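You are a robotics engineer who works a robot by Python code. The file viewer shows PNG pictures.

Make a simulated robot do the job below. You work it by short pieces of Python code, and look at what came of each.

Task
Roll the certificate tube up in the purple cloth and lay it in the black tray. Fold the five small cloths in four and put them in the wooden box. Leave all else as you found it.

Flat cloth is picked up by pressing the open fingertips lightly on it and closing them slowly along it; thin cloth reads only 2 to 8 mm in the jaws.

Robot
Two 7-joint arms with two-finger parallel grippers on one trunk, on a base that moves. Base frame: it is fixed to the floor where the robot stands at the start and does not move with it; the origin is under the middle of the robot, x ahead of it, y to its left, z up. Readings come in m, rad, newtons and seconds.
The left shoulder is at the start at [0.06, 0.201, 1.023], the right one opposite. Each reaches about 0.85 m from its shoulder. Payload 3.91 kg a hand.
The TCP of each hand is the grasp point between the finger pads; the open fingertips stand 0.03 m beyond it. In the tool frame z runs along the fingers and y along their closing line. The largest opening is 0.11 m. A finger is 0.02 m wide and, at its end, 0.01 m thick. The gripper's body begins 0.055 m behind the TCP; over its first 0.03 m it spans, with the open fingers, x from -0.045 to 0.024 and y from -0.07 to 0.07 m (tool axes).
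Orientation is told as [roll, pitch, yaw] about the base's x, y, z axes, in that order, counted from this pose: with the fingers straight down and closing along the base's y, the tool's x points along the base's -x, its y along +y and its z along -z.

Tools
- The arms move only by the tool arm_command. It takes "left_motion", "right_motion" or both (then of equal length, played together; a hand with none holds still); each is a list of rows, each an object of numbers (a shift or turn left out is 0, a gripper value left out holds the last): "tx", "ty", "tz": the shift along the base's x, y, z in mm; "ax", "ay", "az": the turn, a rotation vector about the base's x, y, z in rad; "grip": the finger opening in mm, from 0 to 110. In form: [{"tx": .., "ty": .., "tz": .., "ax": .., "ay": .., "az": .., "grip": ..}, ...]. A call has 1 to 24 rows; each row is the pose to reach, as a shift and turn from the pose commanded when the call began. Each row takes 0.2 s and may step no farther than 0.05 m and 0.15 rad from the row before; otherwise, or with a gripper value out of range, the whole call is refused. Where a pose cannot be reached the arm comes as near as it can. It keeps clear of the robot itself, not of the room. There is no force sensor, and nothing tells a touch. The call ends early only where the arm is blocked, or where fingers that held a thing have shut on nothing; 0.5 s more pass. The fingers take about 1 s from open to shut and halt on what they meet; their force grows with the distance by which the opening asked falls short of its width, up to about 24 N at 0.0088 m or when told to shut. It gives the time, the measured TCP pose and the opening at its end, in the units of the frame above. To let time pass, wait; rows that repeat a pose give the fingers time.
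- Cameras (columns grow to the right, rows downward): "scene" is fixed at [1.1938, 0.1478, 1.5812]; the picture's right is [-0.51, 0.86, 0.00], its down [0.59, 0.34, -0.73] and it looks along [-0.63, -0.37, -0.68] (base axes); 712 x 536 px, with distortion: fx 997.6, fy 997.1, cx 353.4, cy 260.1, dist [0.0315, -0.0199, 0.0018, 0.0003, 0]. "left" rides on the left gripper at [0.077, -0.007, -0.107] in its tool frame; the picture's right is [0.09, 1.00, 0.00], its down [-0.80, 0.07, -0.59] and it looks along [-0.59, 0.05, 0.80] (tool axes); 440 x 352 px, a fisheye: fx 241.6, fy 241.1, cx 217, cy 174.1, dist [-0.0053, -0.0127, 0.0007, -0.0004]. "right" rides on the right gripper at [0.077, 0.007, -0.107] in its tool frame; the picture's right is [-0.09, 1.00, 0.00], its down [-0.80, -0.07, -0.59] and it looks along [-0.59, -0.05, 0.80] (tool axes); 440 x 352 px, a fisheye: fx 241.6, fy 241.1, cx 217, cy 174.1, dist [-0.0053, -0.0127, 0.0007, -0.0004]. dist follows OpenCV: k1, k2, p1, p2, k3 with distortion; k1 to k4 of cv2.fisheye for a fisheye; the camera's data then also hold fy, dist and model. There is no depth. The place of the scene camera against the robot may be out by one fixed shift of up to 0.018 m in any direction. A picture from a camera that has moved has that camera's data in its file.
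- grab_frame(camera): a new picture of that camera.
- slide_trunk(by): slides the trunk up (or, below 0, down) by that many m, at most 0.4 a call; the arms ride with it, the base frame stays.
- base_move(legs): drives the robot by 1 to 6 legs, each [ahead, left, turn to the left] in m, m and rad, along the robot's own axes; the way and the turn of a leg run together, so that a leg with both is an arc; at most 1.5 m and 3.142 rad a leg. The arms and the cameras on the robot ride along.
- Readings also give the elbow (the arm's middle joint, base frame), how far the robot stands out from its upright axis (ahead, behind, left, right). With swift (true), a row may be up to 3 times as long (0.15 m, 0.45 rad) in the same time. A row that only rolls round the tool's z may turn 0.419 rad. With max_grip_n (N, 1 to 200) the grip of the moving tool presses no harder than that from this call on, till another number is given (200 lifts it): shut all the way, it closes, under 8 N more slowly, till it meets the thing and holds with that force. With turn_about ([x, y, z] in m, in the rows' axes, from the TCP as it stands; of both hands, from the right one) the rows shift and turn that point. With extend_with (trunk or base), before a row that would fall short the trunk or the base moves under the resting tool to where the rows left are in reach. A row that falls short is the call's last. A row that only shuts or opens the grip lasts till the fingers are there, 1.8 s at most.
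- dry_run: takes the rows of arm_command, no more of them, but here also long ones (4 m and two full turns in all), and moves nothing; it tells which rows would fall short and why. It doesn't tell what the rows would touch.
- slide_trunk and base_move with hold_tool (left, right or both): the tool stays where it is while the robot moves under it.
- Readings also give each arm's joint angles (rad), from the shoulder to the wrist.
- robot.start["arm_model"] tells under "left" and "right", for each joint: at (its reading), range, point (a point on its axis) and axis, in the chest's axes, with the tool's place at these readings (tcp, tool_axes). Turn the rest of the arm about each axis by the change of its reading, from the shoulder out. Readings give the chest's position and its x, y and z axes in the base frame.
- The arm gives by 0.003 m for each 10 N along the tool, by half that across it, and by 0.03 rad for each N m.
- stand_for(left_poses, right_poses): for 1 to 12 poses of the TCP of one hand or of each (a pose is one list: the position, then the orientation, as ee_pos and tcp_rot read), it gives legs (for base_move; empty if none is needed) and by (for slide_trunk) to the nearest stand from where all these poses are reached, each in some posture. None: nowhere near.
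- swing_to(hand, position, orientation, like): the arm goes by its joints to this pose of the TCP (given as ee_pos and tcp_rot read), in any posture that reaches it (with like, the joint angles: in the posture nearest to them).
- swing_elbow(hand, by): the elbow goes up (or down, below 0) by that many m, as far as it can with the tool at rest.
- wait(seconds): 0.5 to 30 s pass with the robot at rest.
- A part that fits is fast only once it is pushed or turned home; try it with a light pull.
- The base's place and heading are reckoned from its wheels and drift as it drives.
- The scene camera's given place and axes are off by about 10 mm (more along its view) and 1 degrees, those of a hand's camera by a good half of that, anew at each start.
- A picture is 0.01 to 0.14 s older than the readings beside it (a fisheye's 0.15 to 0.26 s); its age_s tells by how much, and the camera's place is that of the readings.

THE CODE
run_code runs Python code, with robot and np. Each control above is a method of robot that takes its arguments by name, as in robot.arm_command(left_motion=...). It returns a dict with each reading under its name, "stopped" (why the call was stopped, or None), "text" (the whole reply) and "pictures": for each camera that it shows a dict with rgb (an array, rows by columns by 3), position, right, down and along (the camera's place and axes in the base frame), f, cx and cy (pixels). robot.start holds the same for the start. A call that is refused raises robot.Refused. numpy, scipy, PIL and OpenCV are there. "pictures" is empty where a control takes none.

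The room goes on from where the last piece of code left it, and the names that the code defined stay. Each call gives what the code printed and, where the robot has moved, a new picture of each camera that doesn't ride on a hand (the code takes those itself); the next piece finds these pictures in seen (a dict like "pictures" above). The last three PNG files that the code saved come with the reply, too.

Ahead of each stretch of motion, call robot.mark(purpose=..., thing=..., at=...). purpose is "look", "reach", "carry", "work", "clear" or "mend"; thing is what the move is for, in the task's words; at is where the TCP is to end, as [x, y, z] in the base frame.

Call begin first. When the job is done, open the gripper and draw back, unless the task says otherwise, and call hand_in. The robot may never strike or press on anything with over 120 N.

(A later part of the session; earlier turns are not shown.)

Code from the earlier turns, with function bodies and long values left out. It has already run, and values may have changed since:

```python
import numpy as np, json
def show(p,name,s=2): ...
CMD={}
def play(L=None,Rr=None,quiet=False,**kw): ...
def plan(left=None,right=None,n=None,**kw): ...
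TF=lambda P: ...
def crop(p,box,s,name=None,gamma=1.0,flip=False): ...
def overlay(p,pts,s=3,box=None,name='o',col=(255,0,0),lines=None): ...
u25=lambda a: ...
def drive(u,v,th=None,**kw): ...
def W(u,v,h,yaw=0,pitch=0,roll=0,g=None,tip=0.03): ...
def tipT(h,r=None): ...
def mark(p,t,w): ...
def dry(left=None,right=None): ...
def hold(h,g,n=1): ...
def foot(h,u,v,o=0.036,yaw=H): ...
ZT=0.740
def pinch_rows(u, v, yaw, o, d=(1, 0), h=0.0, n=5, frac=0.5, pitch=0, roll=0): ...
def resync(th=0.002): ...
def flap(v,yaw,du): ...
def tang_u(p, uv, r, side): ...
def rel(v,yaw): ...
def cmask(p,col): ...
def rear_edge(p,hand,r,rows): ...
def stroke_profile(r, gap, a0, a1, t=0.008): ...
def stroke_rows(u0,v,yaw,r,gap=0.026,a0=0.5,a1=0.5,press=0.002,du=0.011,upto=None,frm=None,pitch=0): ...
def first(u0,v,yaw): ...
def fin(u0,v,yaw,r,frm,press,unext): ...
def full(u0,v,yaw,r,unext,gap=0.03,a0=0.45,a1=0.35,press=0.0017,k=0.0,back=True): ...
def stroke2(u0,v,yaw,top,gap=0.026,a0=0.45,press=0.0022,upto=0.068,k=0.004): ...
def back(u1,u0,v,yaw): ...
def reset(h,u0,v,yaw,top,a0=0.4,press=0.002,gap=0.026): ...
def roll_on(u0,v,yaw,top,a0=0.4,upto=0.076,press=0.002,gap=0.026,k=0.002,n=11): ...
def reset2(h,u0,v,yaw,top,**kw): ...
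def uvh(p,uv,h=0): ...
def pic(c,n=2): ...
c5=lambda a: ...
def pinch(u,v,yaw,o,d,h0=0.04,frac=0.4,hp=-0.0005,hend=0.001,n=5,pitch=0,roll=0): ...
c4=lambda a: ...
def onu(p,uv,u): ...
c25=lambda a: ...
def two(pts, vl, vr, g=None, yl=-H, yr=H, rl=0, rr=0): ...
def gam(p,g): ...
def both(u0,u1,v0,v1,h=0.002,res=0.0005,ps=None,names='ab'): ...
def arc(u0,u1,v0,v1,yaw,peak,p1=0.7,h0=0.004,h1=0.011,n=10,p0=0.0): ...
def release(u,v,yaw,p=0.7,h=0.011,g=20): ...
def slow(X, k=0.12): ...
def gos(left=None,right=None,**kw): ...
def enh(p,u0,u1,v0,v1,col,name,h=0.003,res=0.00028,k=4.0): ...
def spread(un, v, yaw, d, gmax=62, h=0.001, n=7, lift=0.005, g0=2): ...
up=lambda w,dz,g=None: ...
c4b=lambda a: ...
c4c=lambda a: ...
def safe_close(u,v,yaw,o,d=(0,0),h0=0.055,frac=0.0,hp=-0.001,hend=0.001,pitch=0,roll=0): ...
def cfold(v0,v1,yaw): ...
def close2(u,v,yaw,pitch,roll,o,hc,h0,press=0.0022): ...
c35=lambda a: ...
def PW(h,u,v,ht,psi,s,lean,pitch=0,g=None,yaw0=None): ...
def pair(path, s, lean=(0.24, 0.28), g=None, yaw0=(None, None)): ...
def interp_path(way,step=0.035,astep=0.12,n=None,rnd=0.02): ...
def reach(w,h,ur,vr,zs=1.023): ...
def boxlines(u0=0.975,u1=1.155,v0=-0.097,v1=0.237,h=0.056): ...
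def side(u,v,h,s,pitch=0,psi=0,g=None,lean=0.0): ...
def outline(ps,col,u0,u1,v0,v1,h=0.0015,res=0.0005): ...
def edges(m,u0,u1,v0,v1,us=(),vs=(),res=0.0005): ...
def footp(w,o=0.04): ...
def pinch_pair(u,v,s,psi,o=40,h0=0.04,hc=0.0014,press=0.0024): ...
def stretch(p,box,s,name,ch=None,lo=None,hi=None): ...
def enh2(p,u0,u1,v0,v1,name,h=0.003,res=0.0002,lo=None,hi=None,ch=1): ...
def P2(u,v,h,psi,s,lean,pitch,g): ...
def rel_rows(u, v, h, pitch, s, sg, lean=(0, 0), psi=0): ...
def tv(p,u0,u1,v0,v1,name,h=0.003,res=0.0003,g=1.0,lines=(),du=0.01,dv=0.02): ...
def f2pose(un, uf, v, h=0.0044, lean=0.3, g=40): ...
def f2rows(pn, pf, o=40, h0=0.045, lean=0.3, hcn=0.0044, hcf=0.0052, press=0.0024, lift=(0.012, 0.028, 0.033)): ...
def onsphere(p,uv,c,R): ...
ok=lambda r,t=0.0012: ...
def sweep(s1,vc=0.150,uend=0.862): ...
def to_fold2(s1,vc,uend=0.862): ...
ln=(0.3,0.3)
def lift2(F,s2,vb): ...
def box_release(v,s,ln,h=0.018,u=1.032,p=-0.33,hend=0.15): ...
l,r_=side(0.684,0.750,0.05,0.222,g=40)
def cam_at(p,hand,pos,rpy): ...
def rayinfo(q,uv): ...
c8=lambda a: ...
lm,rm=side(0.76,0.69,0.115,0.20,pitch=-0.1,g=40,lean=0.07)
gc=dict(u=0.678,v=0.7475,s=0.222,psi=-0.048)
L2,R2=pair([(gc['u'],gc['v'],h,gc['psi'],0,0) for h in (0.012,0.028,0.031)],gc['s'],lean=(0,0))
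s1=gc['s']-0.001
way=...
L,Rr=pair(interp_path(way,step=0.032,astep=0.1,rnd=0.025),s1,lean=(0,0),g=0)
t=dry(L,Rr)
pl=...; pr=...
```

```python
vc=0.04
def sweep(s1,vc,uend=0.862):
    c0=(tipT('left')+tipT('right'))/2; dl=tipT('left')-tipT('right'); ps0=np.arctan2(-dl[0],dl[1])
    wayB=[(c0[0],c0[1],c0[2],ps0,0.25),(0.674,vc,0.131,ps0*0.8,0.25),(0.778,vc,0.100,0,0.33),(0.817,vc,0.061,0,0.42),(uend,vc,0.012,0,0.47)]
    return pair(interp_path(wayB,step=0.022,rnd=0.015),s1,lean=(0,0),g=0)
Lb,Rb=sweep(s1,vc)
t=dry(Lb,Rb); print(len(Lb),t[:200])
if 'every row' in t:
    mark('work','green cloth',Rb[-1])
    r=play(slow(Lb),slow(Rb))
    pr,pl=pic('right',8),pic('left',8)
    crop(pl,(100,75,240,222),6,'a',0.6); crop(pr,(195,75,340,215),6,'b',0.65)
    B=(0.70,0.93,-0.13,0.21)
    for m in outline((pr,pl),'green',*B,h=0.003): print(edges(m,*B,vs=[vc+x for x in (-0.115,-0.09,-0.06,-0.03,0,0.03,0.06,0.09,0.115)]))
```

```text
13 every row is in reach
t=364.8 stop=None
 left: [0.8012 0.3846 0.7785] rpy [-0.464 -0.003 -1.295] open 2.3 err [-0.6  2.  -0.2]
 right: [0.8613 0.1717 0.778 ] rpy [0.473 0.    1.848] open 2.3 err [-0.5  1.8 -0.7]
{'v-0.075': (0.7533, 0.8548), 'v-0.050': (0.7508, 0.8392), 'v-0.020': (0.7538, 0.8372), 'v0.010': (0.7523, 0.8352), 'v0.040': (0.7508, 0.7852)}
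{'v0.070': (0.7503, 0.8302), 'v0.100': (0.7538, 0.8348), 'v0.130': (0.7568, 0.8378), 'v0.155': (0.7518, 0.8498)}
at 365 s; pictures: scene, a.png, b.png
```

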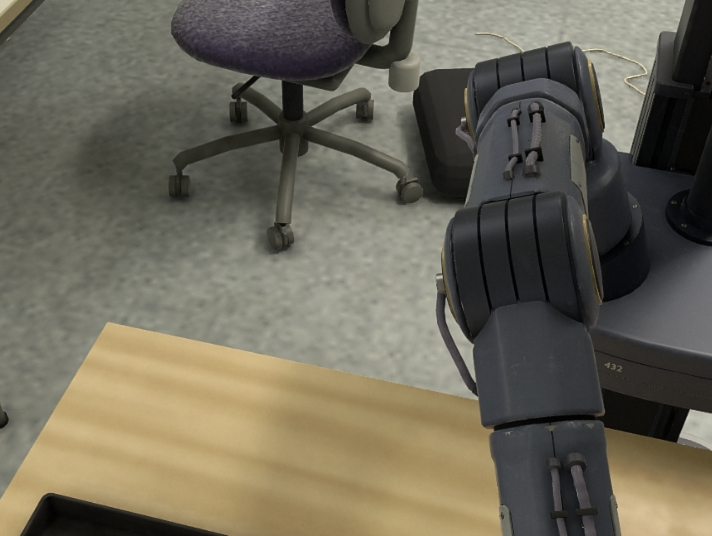

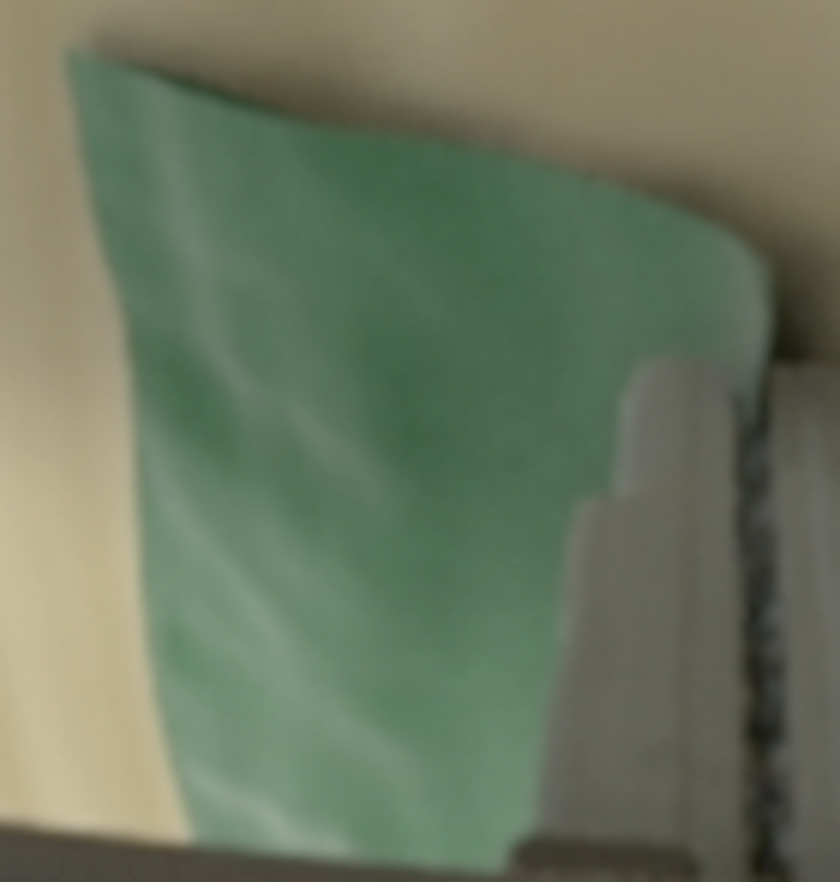

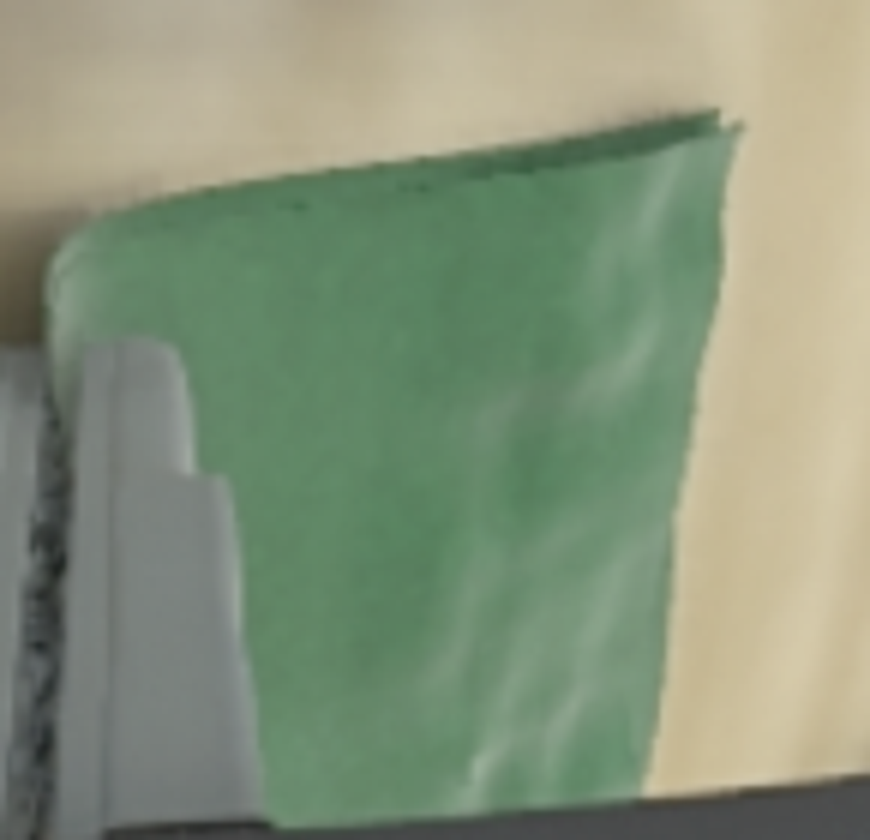

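```python
L,Rr=to_fold2(s1,vc)
t=dry(L,Rr); print(len(L),t[:200])
if 'every row' in t:
    mark('clear','green cloth',Rr[3]); r=play(L[:4],Rr[:4],quiet=True)
    mark('reach','green cloth',Rr[-1]); r=play(L[4:],Rr[4:])
    pr,pl=pic('right',10),pic('left',10)
    show(gam(pr,0.8),'c',2)
    l,r_=f2pose(0.750,0.872,vc)
    tv(pr,0.73,0.91,-0.11,0.19,'a',g=0.7,lines=footp(r_)+footp(l)); tv(pl,0.73,0.91,-0.11,0.19,'b',h=0.005,g=0.6,lines=footp(r_)+footp(l))
```

```text
19 every row is in reach
t=369.5 stop=None
 left: [0.8398 0.2807 0.8131] rpy [ 2.000e-03 -3.000e-01 -2.866e+00] open 40.3 err [-1.   1.9 -0.6]
 right: [0.7092 0.2437 0.8136] rpy [-0.002 -0.297  0.272] open 40.3 err [-0.9  1.8 -0.1]
at 370 s; pictures: scene, c.png, a.png, b.png
```

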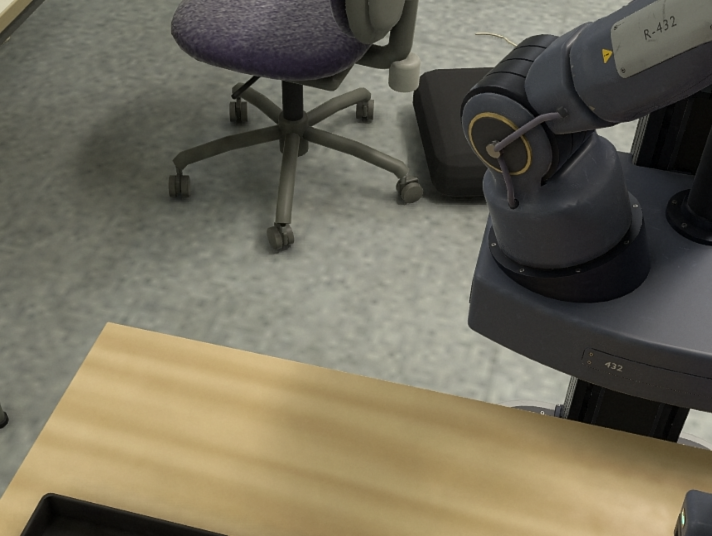

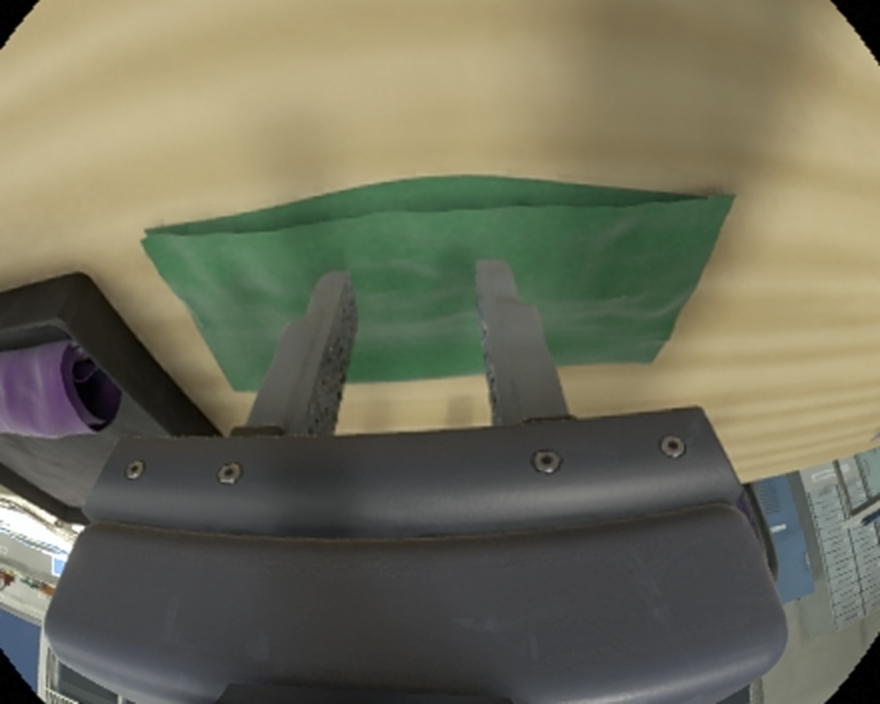

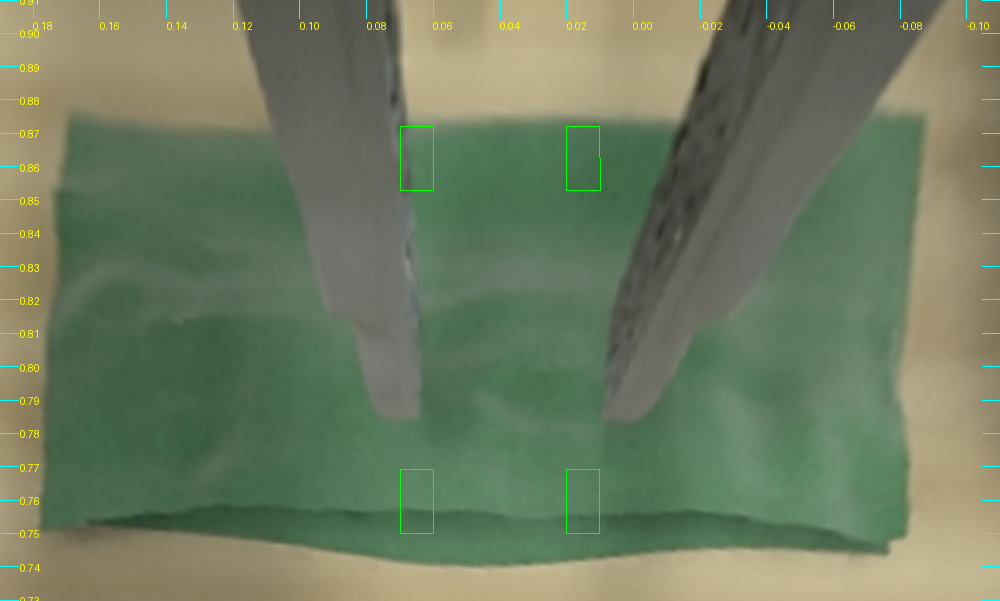

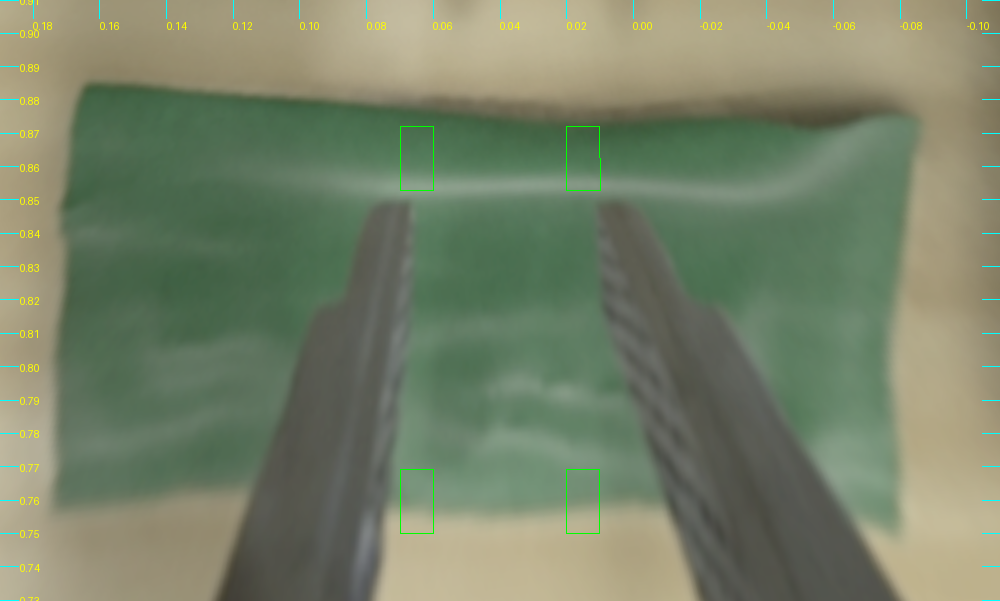

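```python
for h in ('left','right'): CMD[h]=(CMD[h][0]+[-0.0007,0.0014,0],CMD[h][1])
L,Rr,F=f2rows((0.748,0.047),(0.874,0.039),hcf=0.0048)
print(F,len(L))
t=dry(L,Rr); print(t[:200])
if 'every row' in t:
    mark('reach','green cloth',Rr[-4])
    r=play(L,Rr)
    pr,pl=pic('right',6),pic('left',6)
    show(gam(pr,0.8),'a',2); show(gam(pl,0.7),'b',2)
```

```text
{'u': np.float64(0.8109999999999999), 'v': np.float64(0.043), 'psi': np.float64(-1.6342032787617287), 's': np.float64(0.10714698303418091), 'lean': 0.3} 14
every row is in reach
t=378.8 stop=None
 left: [0.8292 0.2749 0.8017] rpy [ 0.003 -0.302 -2.93 ] open 4.2 err [-0.7  0.2  0. ]
 right: [0.7077 0.2493 0.8021] rpy [ 0.    -0.297  0.213] open 4.9 err [-0.1  0.8  0.4]
at 379 s; pictures: scene, a.png, b.png
```

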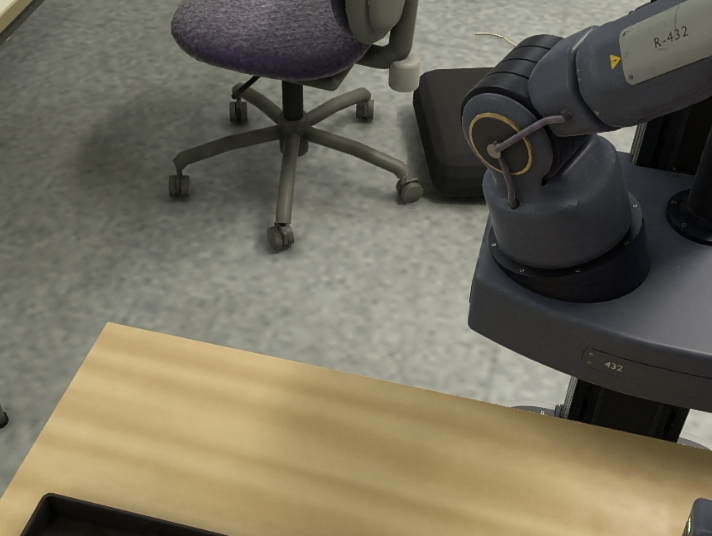

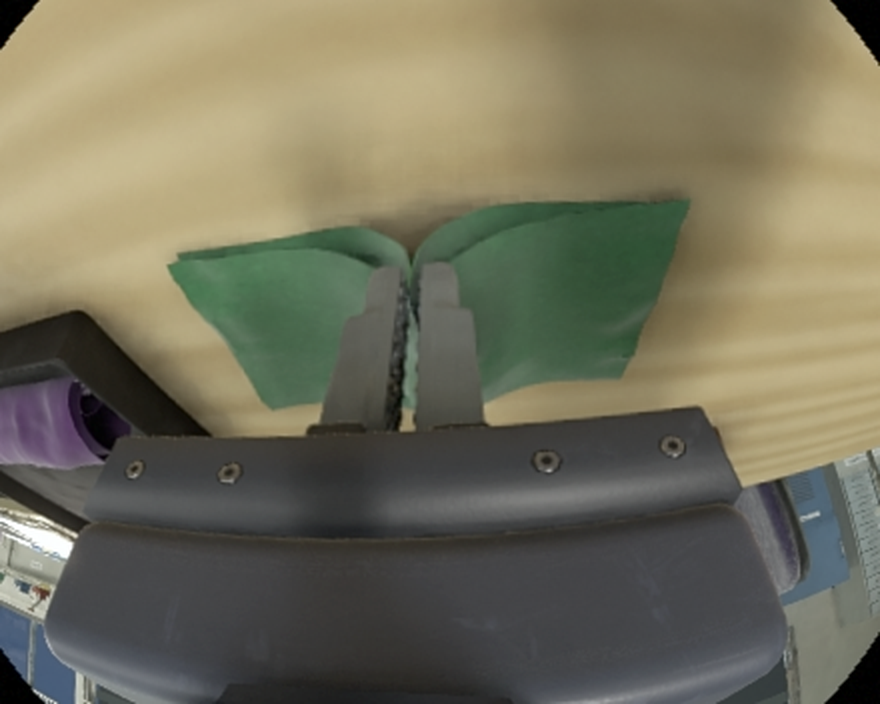

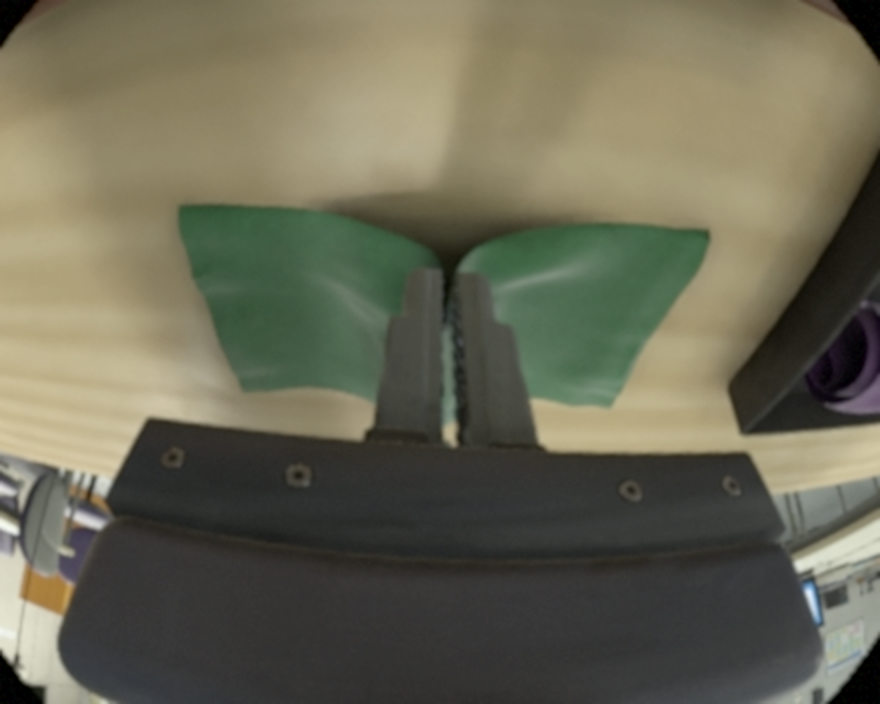

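```python
s2=F['s']-0.001; vb=-0.004
L,Rr=lift2(F,s2,vb)
t=dry(L,Rr); print(len(L),t[:200])
if 'every row' in t:
    mark('work','green cloth',Rr[-1])
    r=play(slow(L),slow(Rr))
    pr,pl=pic('right',10),pic('left',10)
    overlay(gam(pr,0.7),None,s=2.5,name='a',lines=boxlines(u1=1.164,v1=0.242),col=(255,0,0)); overlay(gam(pl,0.65),None,s=2.5,name='b',lines=boxlines(u1=1.164,v1=0.242),col=(255,0,0))
```

```text
18 every row is in reach
t=383.2 stop=None
 left: [0.8415 0.2975 0.9562] rpy [ 0.366 -0.281 -1.408] open 3.8 err [ 0.5  0.  -0.7]
 right: [0.8752 0.1783 0.957 ] rpy [-0.365 -0.277  1.953] open 3.0 err [0.6 0.  0.1]
at 384 s; pictures: scene, a.png, b.png
```

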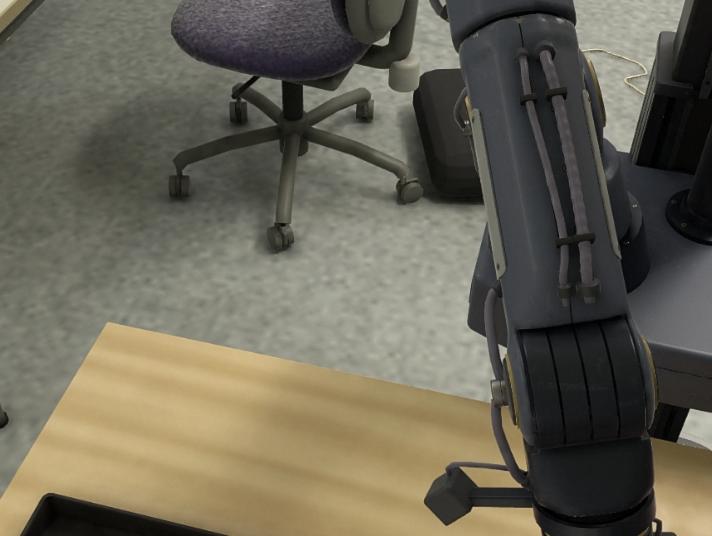

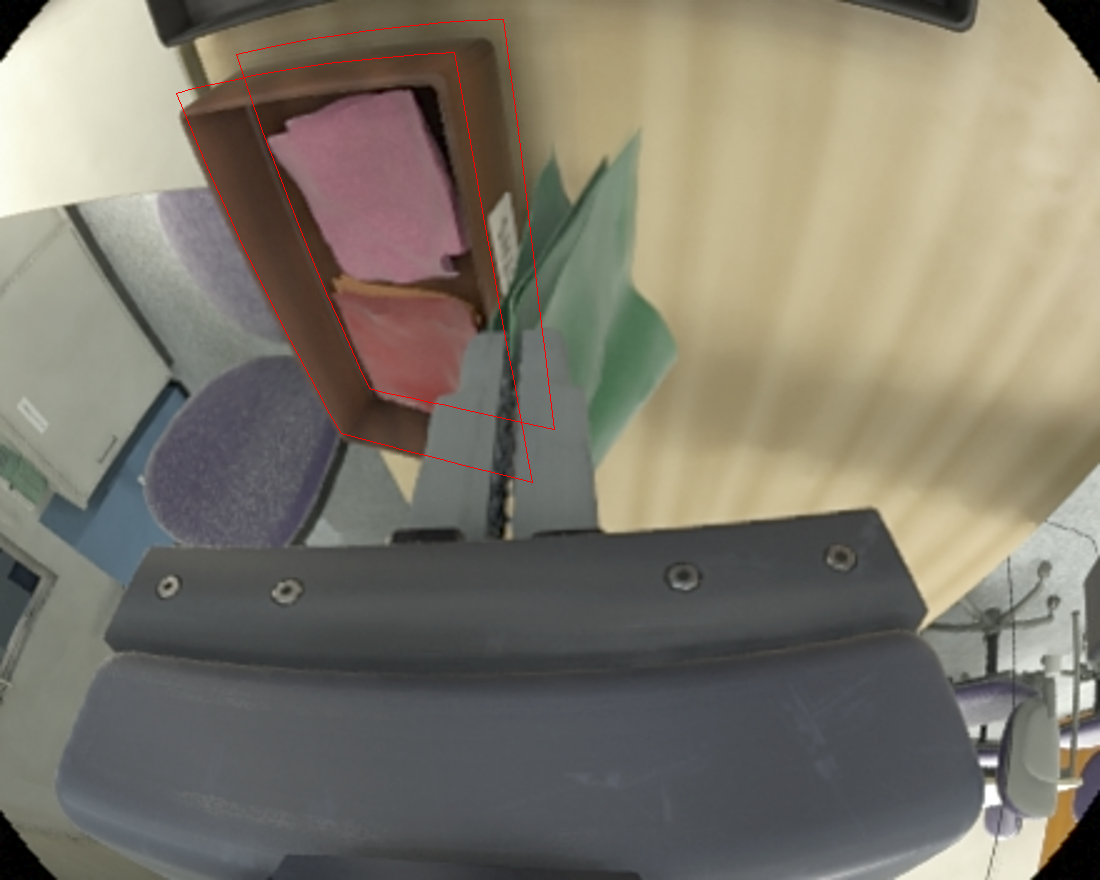

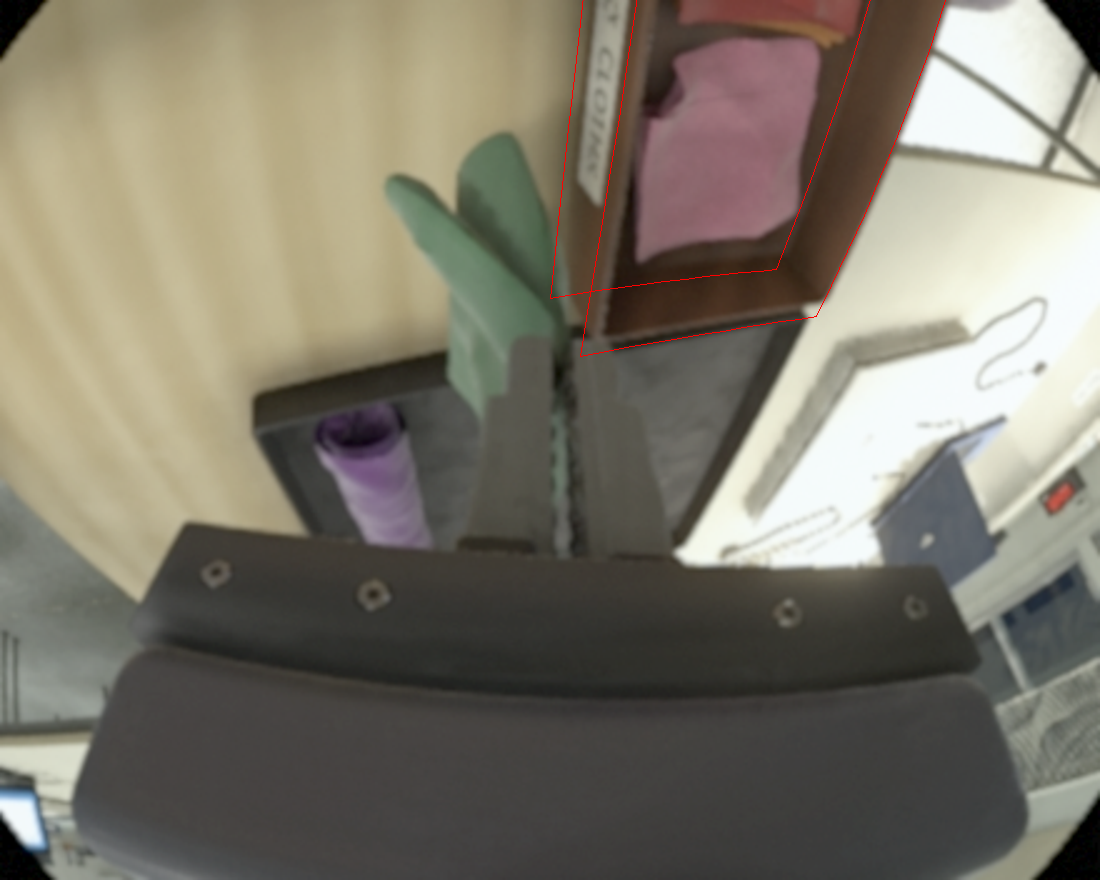

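```python
print('rim corners R',uvh(pr,u25([(181,117),(300,88),(440,72),(447,80),(341,436),(420,457)]),0.056).tolist())
print('rim corners L',uvh(pl,u25([(822,305),(700,322),(597,342),(610,200),(640,10),(945,10)]),0.056).tolist())
crop(pr,(100,25,200,125),9,'a',0.7); crop(pl,(245,5,345,110),8.5,'b',0.6)
```

```text
rim corners R [[1.169, -0.0797], [1.0655, -0.0853], [0.9837, -0.0875], [0.9809, -0.0834], [1.1659, 0.247], [1.0803, 0.2474]]
rim corners L [[1.1646, -0.0858], [1.0563, -0.085], [0.9847, -0.0875], [0.9773, 0.0123], [0.9772, 0.1094], [1.1668, 0.1475]]
at 384 s; pictures: a.png, b.png
```

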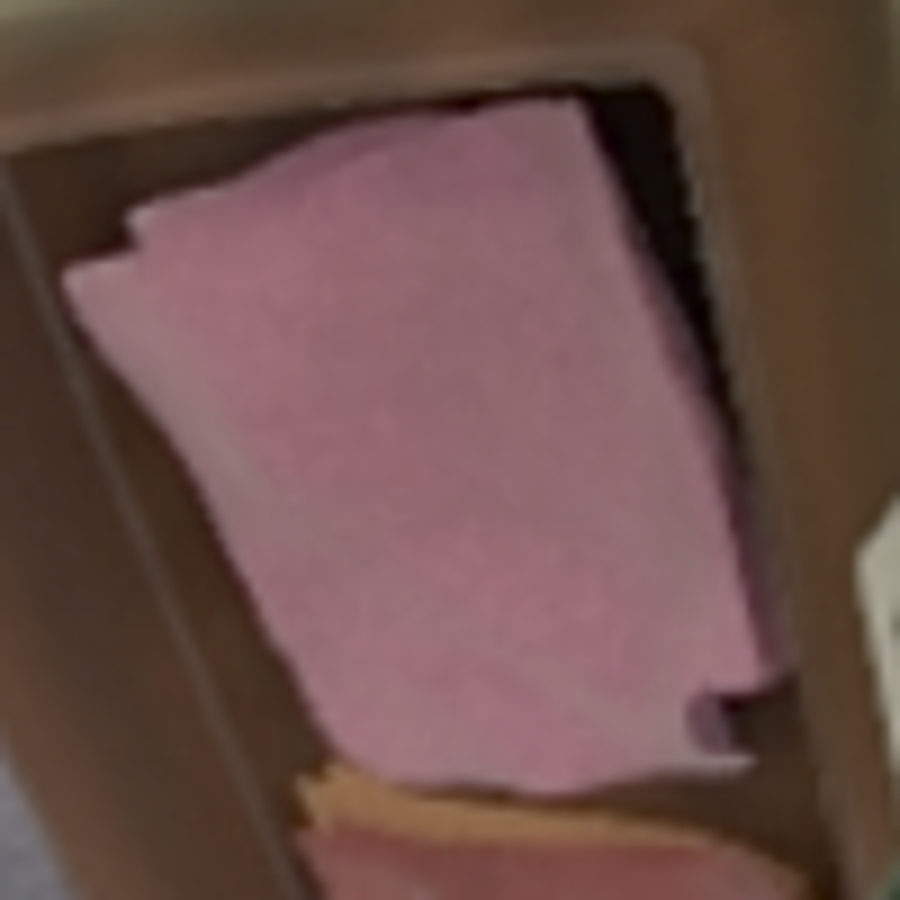

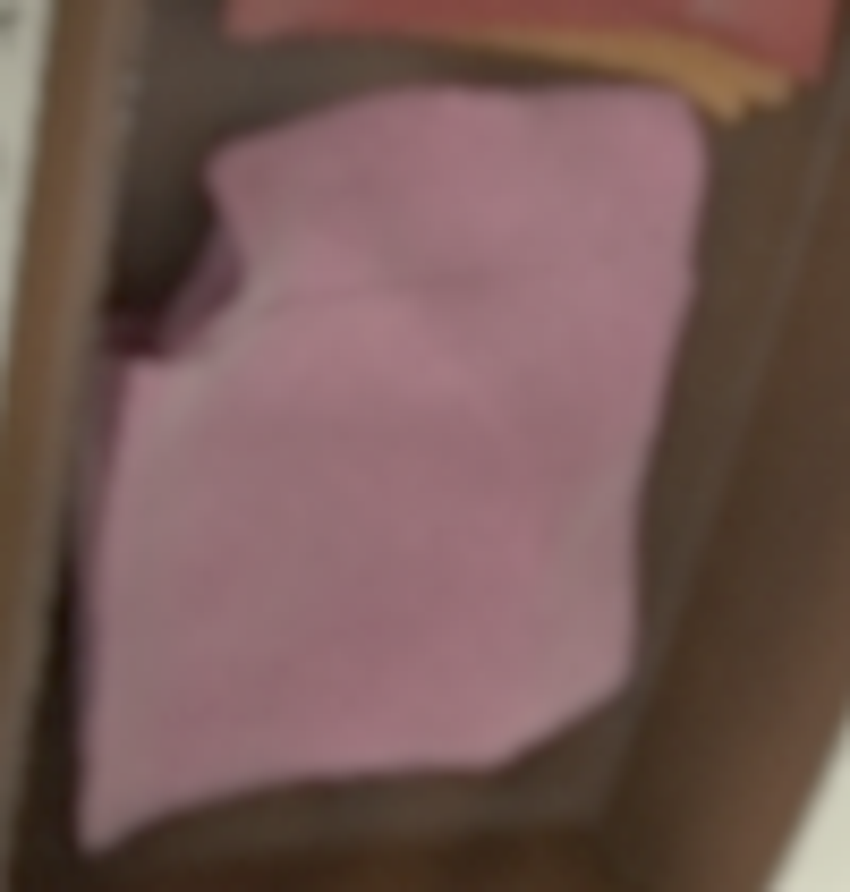

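```python
vb=0.005
wayA=[(0.90,-0.004,0.19,0,-0.35),(1.05,0.002,0.192,0,-0.75),(1.208,vb,0.186,0,-1.13)]
La,Ra=pair(interp_path(wayA,step=0.04,astep=0.125),s2,lean=ln,g=0)
wayB=[(1.208,vb,0.186,0,-1.13),(1.215,vb,0.139,0,-1.13),(1.15,vb,0.105,0,-0.9),(1.08,vb,0.073,0,-0.58),(1.031,vb,0.032,0,-0.38)]
Lb,Rb=pair(interp_path(wayB,step=0.023,astep=0.10,rnd=0.015),s2,lean=ln,g=0)
t=dry(La+Lb[:24-len(La)],Ra+Rb[:24-len(La)]); print(len(La),len(Lb),t[:200])
if 'every row' in t:
    mark('carry','green cloth',Rb[-1])
    r=play(La,Ra,quiet=True)
    if ok(r):
        r=play(slow(Lb),slow(Rb))
    pr,pl=pic('right',4),pic('left',4)
    show(gam(pr,0.7),'a',2.5); show(gam(pl,0.6),'b',2.5)
```

```text
9 13 every row is in reach
t=391.2 stop=None
 left: [0.9643 0.342  0.7989] rpy [ 0.4   -0.281 -1.414] open 3.8 err [0.4 0.5 0.3]
 right: [0.9978 0.223  0.7991] rpy [-0.396 -0.274  1.957] open 2.7 err [0.3 0.7 0.5]
at 391 s; pictures: scene, a.png, b.png
```

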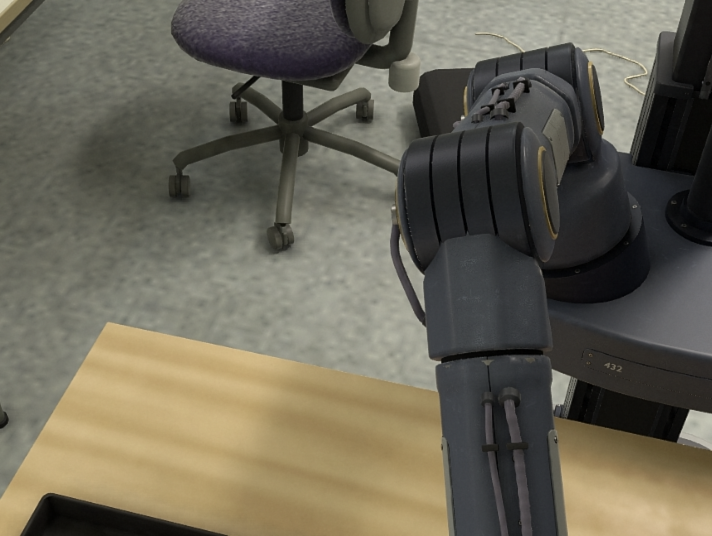

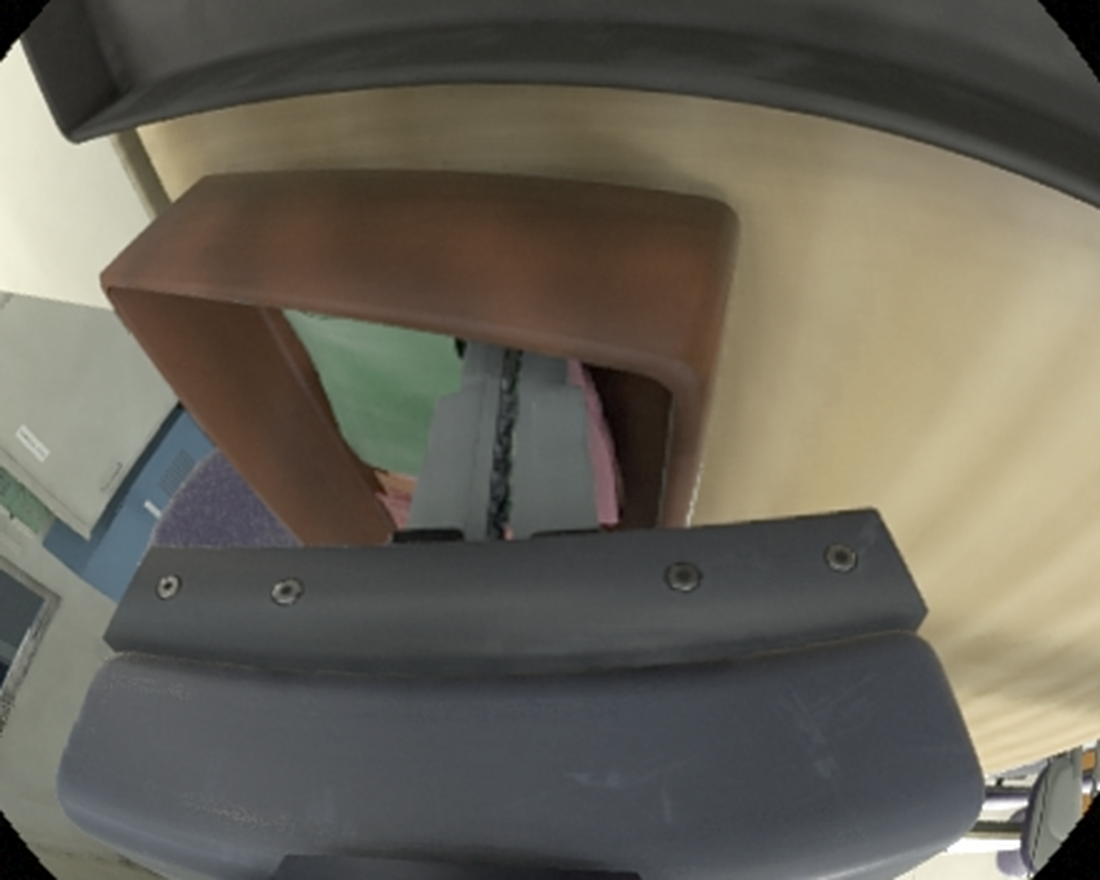

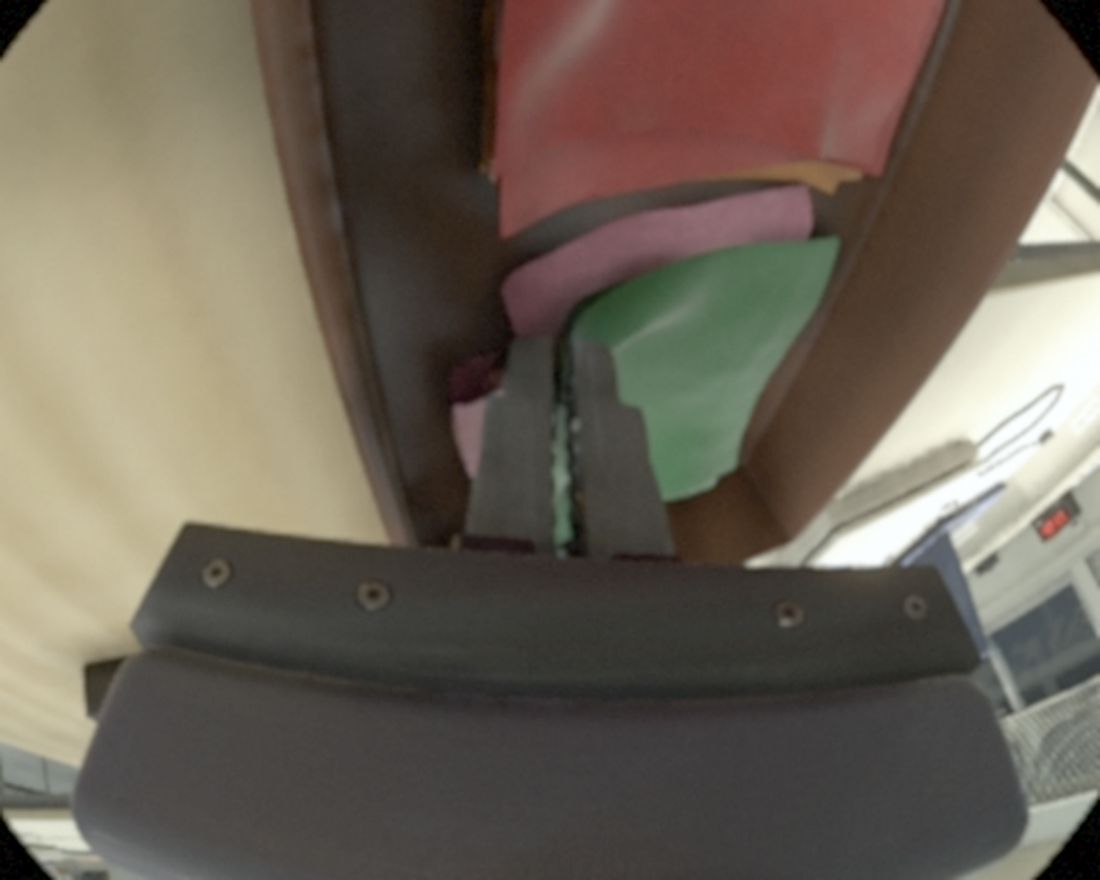

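```python
L,Rr=box_release(vb,s2,ln,h=0.032,u=1.031,p=-0.38)
mark('clear','green cloth',Rr[-1])
r=play(slow(L),slow(Rr))
pr,pl=pic('right',6),pic('left',6)
tv(pr,0.96,1.19,-0.10,0.26,'a',h=0.02,res=0.00035,g=0.65,du=0.02); tv(pl,0.96,1.19,-0.10,0.26,'b',h=0.02,res=0.00035,g=0.6,du=0.02)
show(gam(pr,0.7),'c',2)
```

```text
t=393.4 stop=None
 left: [0.9387 0.3345 0.9166] rpy [ 0.398 -0.283 -1.412] open 39.9 err [ 0.8  0.3 -0. ]
 right: [0.9717 0.2152 0.9171] rpy [-0.393 -0.274  1.962] open 39.5 err [0.2 0.3 0.5]
at 393 s; pictures: scene, a.png, b.png, c.png
```

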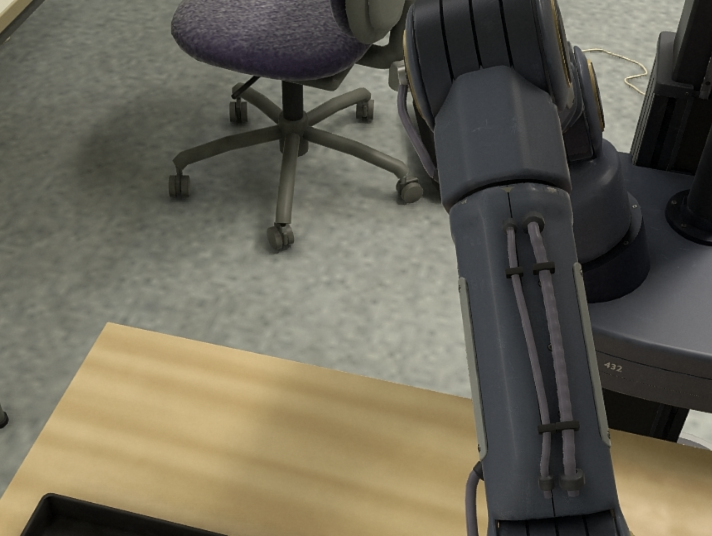

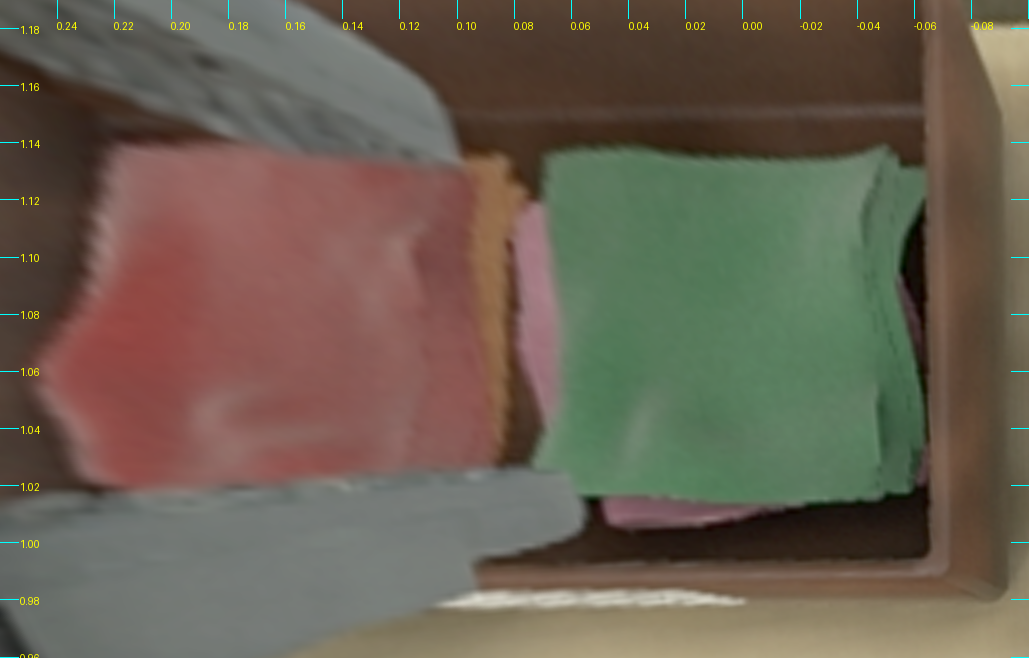

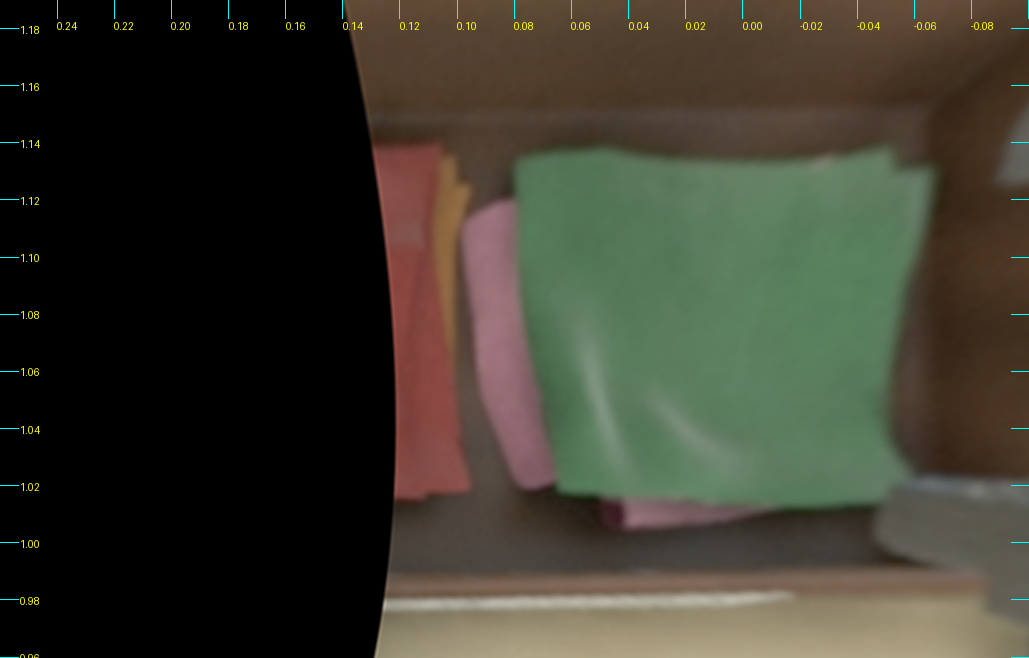

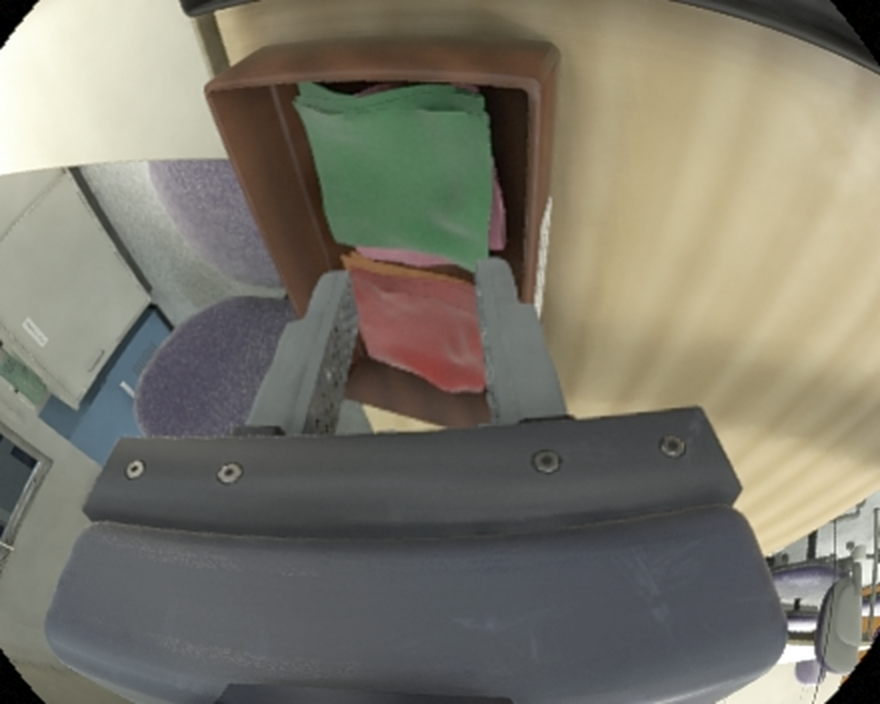

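```python
l,r_=side(0.92,0.755,0.045,0.215,g=40)
mark('reach','blue cloth',r_)
r=drive(0.33,0.52)
lm,rm=side(0.945,0.68,0.11,0.185,pitch=-0.13,g=40,lean=0.1)
L,Rr=plan([lm,l],[rm,r_],step=0.04,astep=0.12,rnd=0.05)
t=dry(L,Rr); print(len(L),t[:400])
if 'every row' in t:
    r=play(slow(L),slow(Rr))
    pr,pl=pic('right',4),pic('left',4)
    B=(0.84,1.18,0.585,0.925)
    l0,r0=side(0.92,0.755,0.0014,0.215)
    tv(pr,*B,'a',h=0.0015,res=0.0004,du=0.02,lines=footp(r0)); tv(pl,*B,'b',h=0.0015,res=0.0004,g=0.75,du=0.02,lines=footp(l0))
    for m in outline((pr,pl),'blue',*B): print(edges(m,*B,us=(0.89,0.93,1.0,1.06,1.11),vs=(0.64,0.665,0.69,0.72,0.75,0.78,0.81,0.84,0.865)))
```

```text
base [0.3305 0.5259 0.    ] 0.2816 [0.1752, 0.5927, 0.28] None
9 every row is in reach
t=399.7 stop=None
 left: [0.6508 1.08   0.8147] rpy [ 0.    -0.003 -1.299] open 39.9 err [-0.4  0.1 -0.3]
 right: [0.7089 0.8737 0.8147] rpy [-0.002 -0.002  1.841] open 39.5 err [-0.7  0.7 -0.3]
{'u0.890': (0.6313, 0.6593), 'u0.930': (0.6308, 0.7578), 'u1.000': (0.6258, 0.7058), 'u1.060': (0.6302, 0.7578), 'u1.110': (0.6358, 0.7563), 'v0.640': (0.8702, 1.1278), 'v0.665': (0.8738, 1.1248), 'v0.690': (0.8972, 1.1272), 'v0.720': (0.8952, 1.1318), 'v0.750': (0.8918, 1.1248)}
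{'u0.890': (0.7438, 0.8838), 'u0.930': (0.7438, 0.8843), 'u1.000': (0.7982, 0.8858), 'u1.060': (0.7453, 0.8838), 'u1.110': (0.7423, 0.8898), 'v0.750': (0.8842, 1.1278), 'v0.780': (0.8892, 1.1298), 'v0.810': (0.8928, 1.1268), 'v0.840': (0.8688, 1.1258), 'v0.865': (0.8642, 1.1252)}
at 400 s; pictures: scene, a.png, b.png
```

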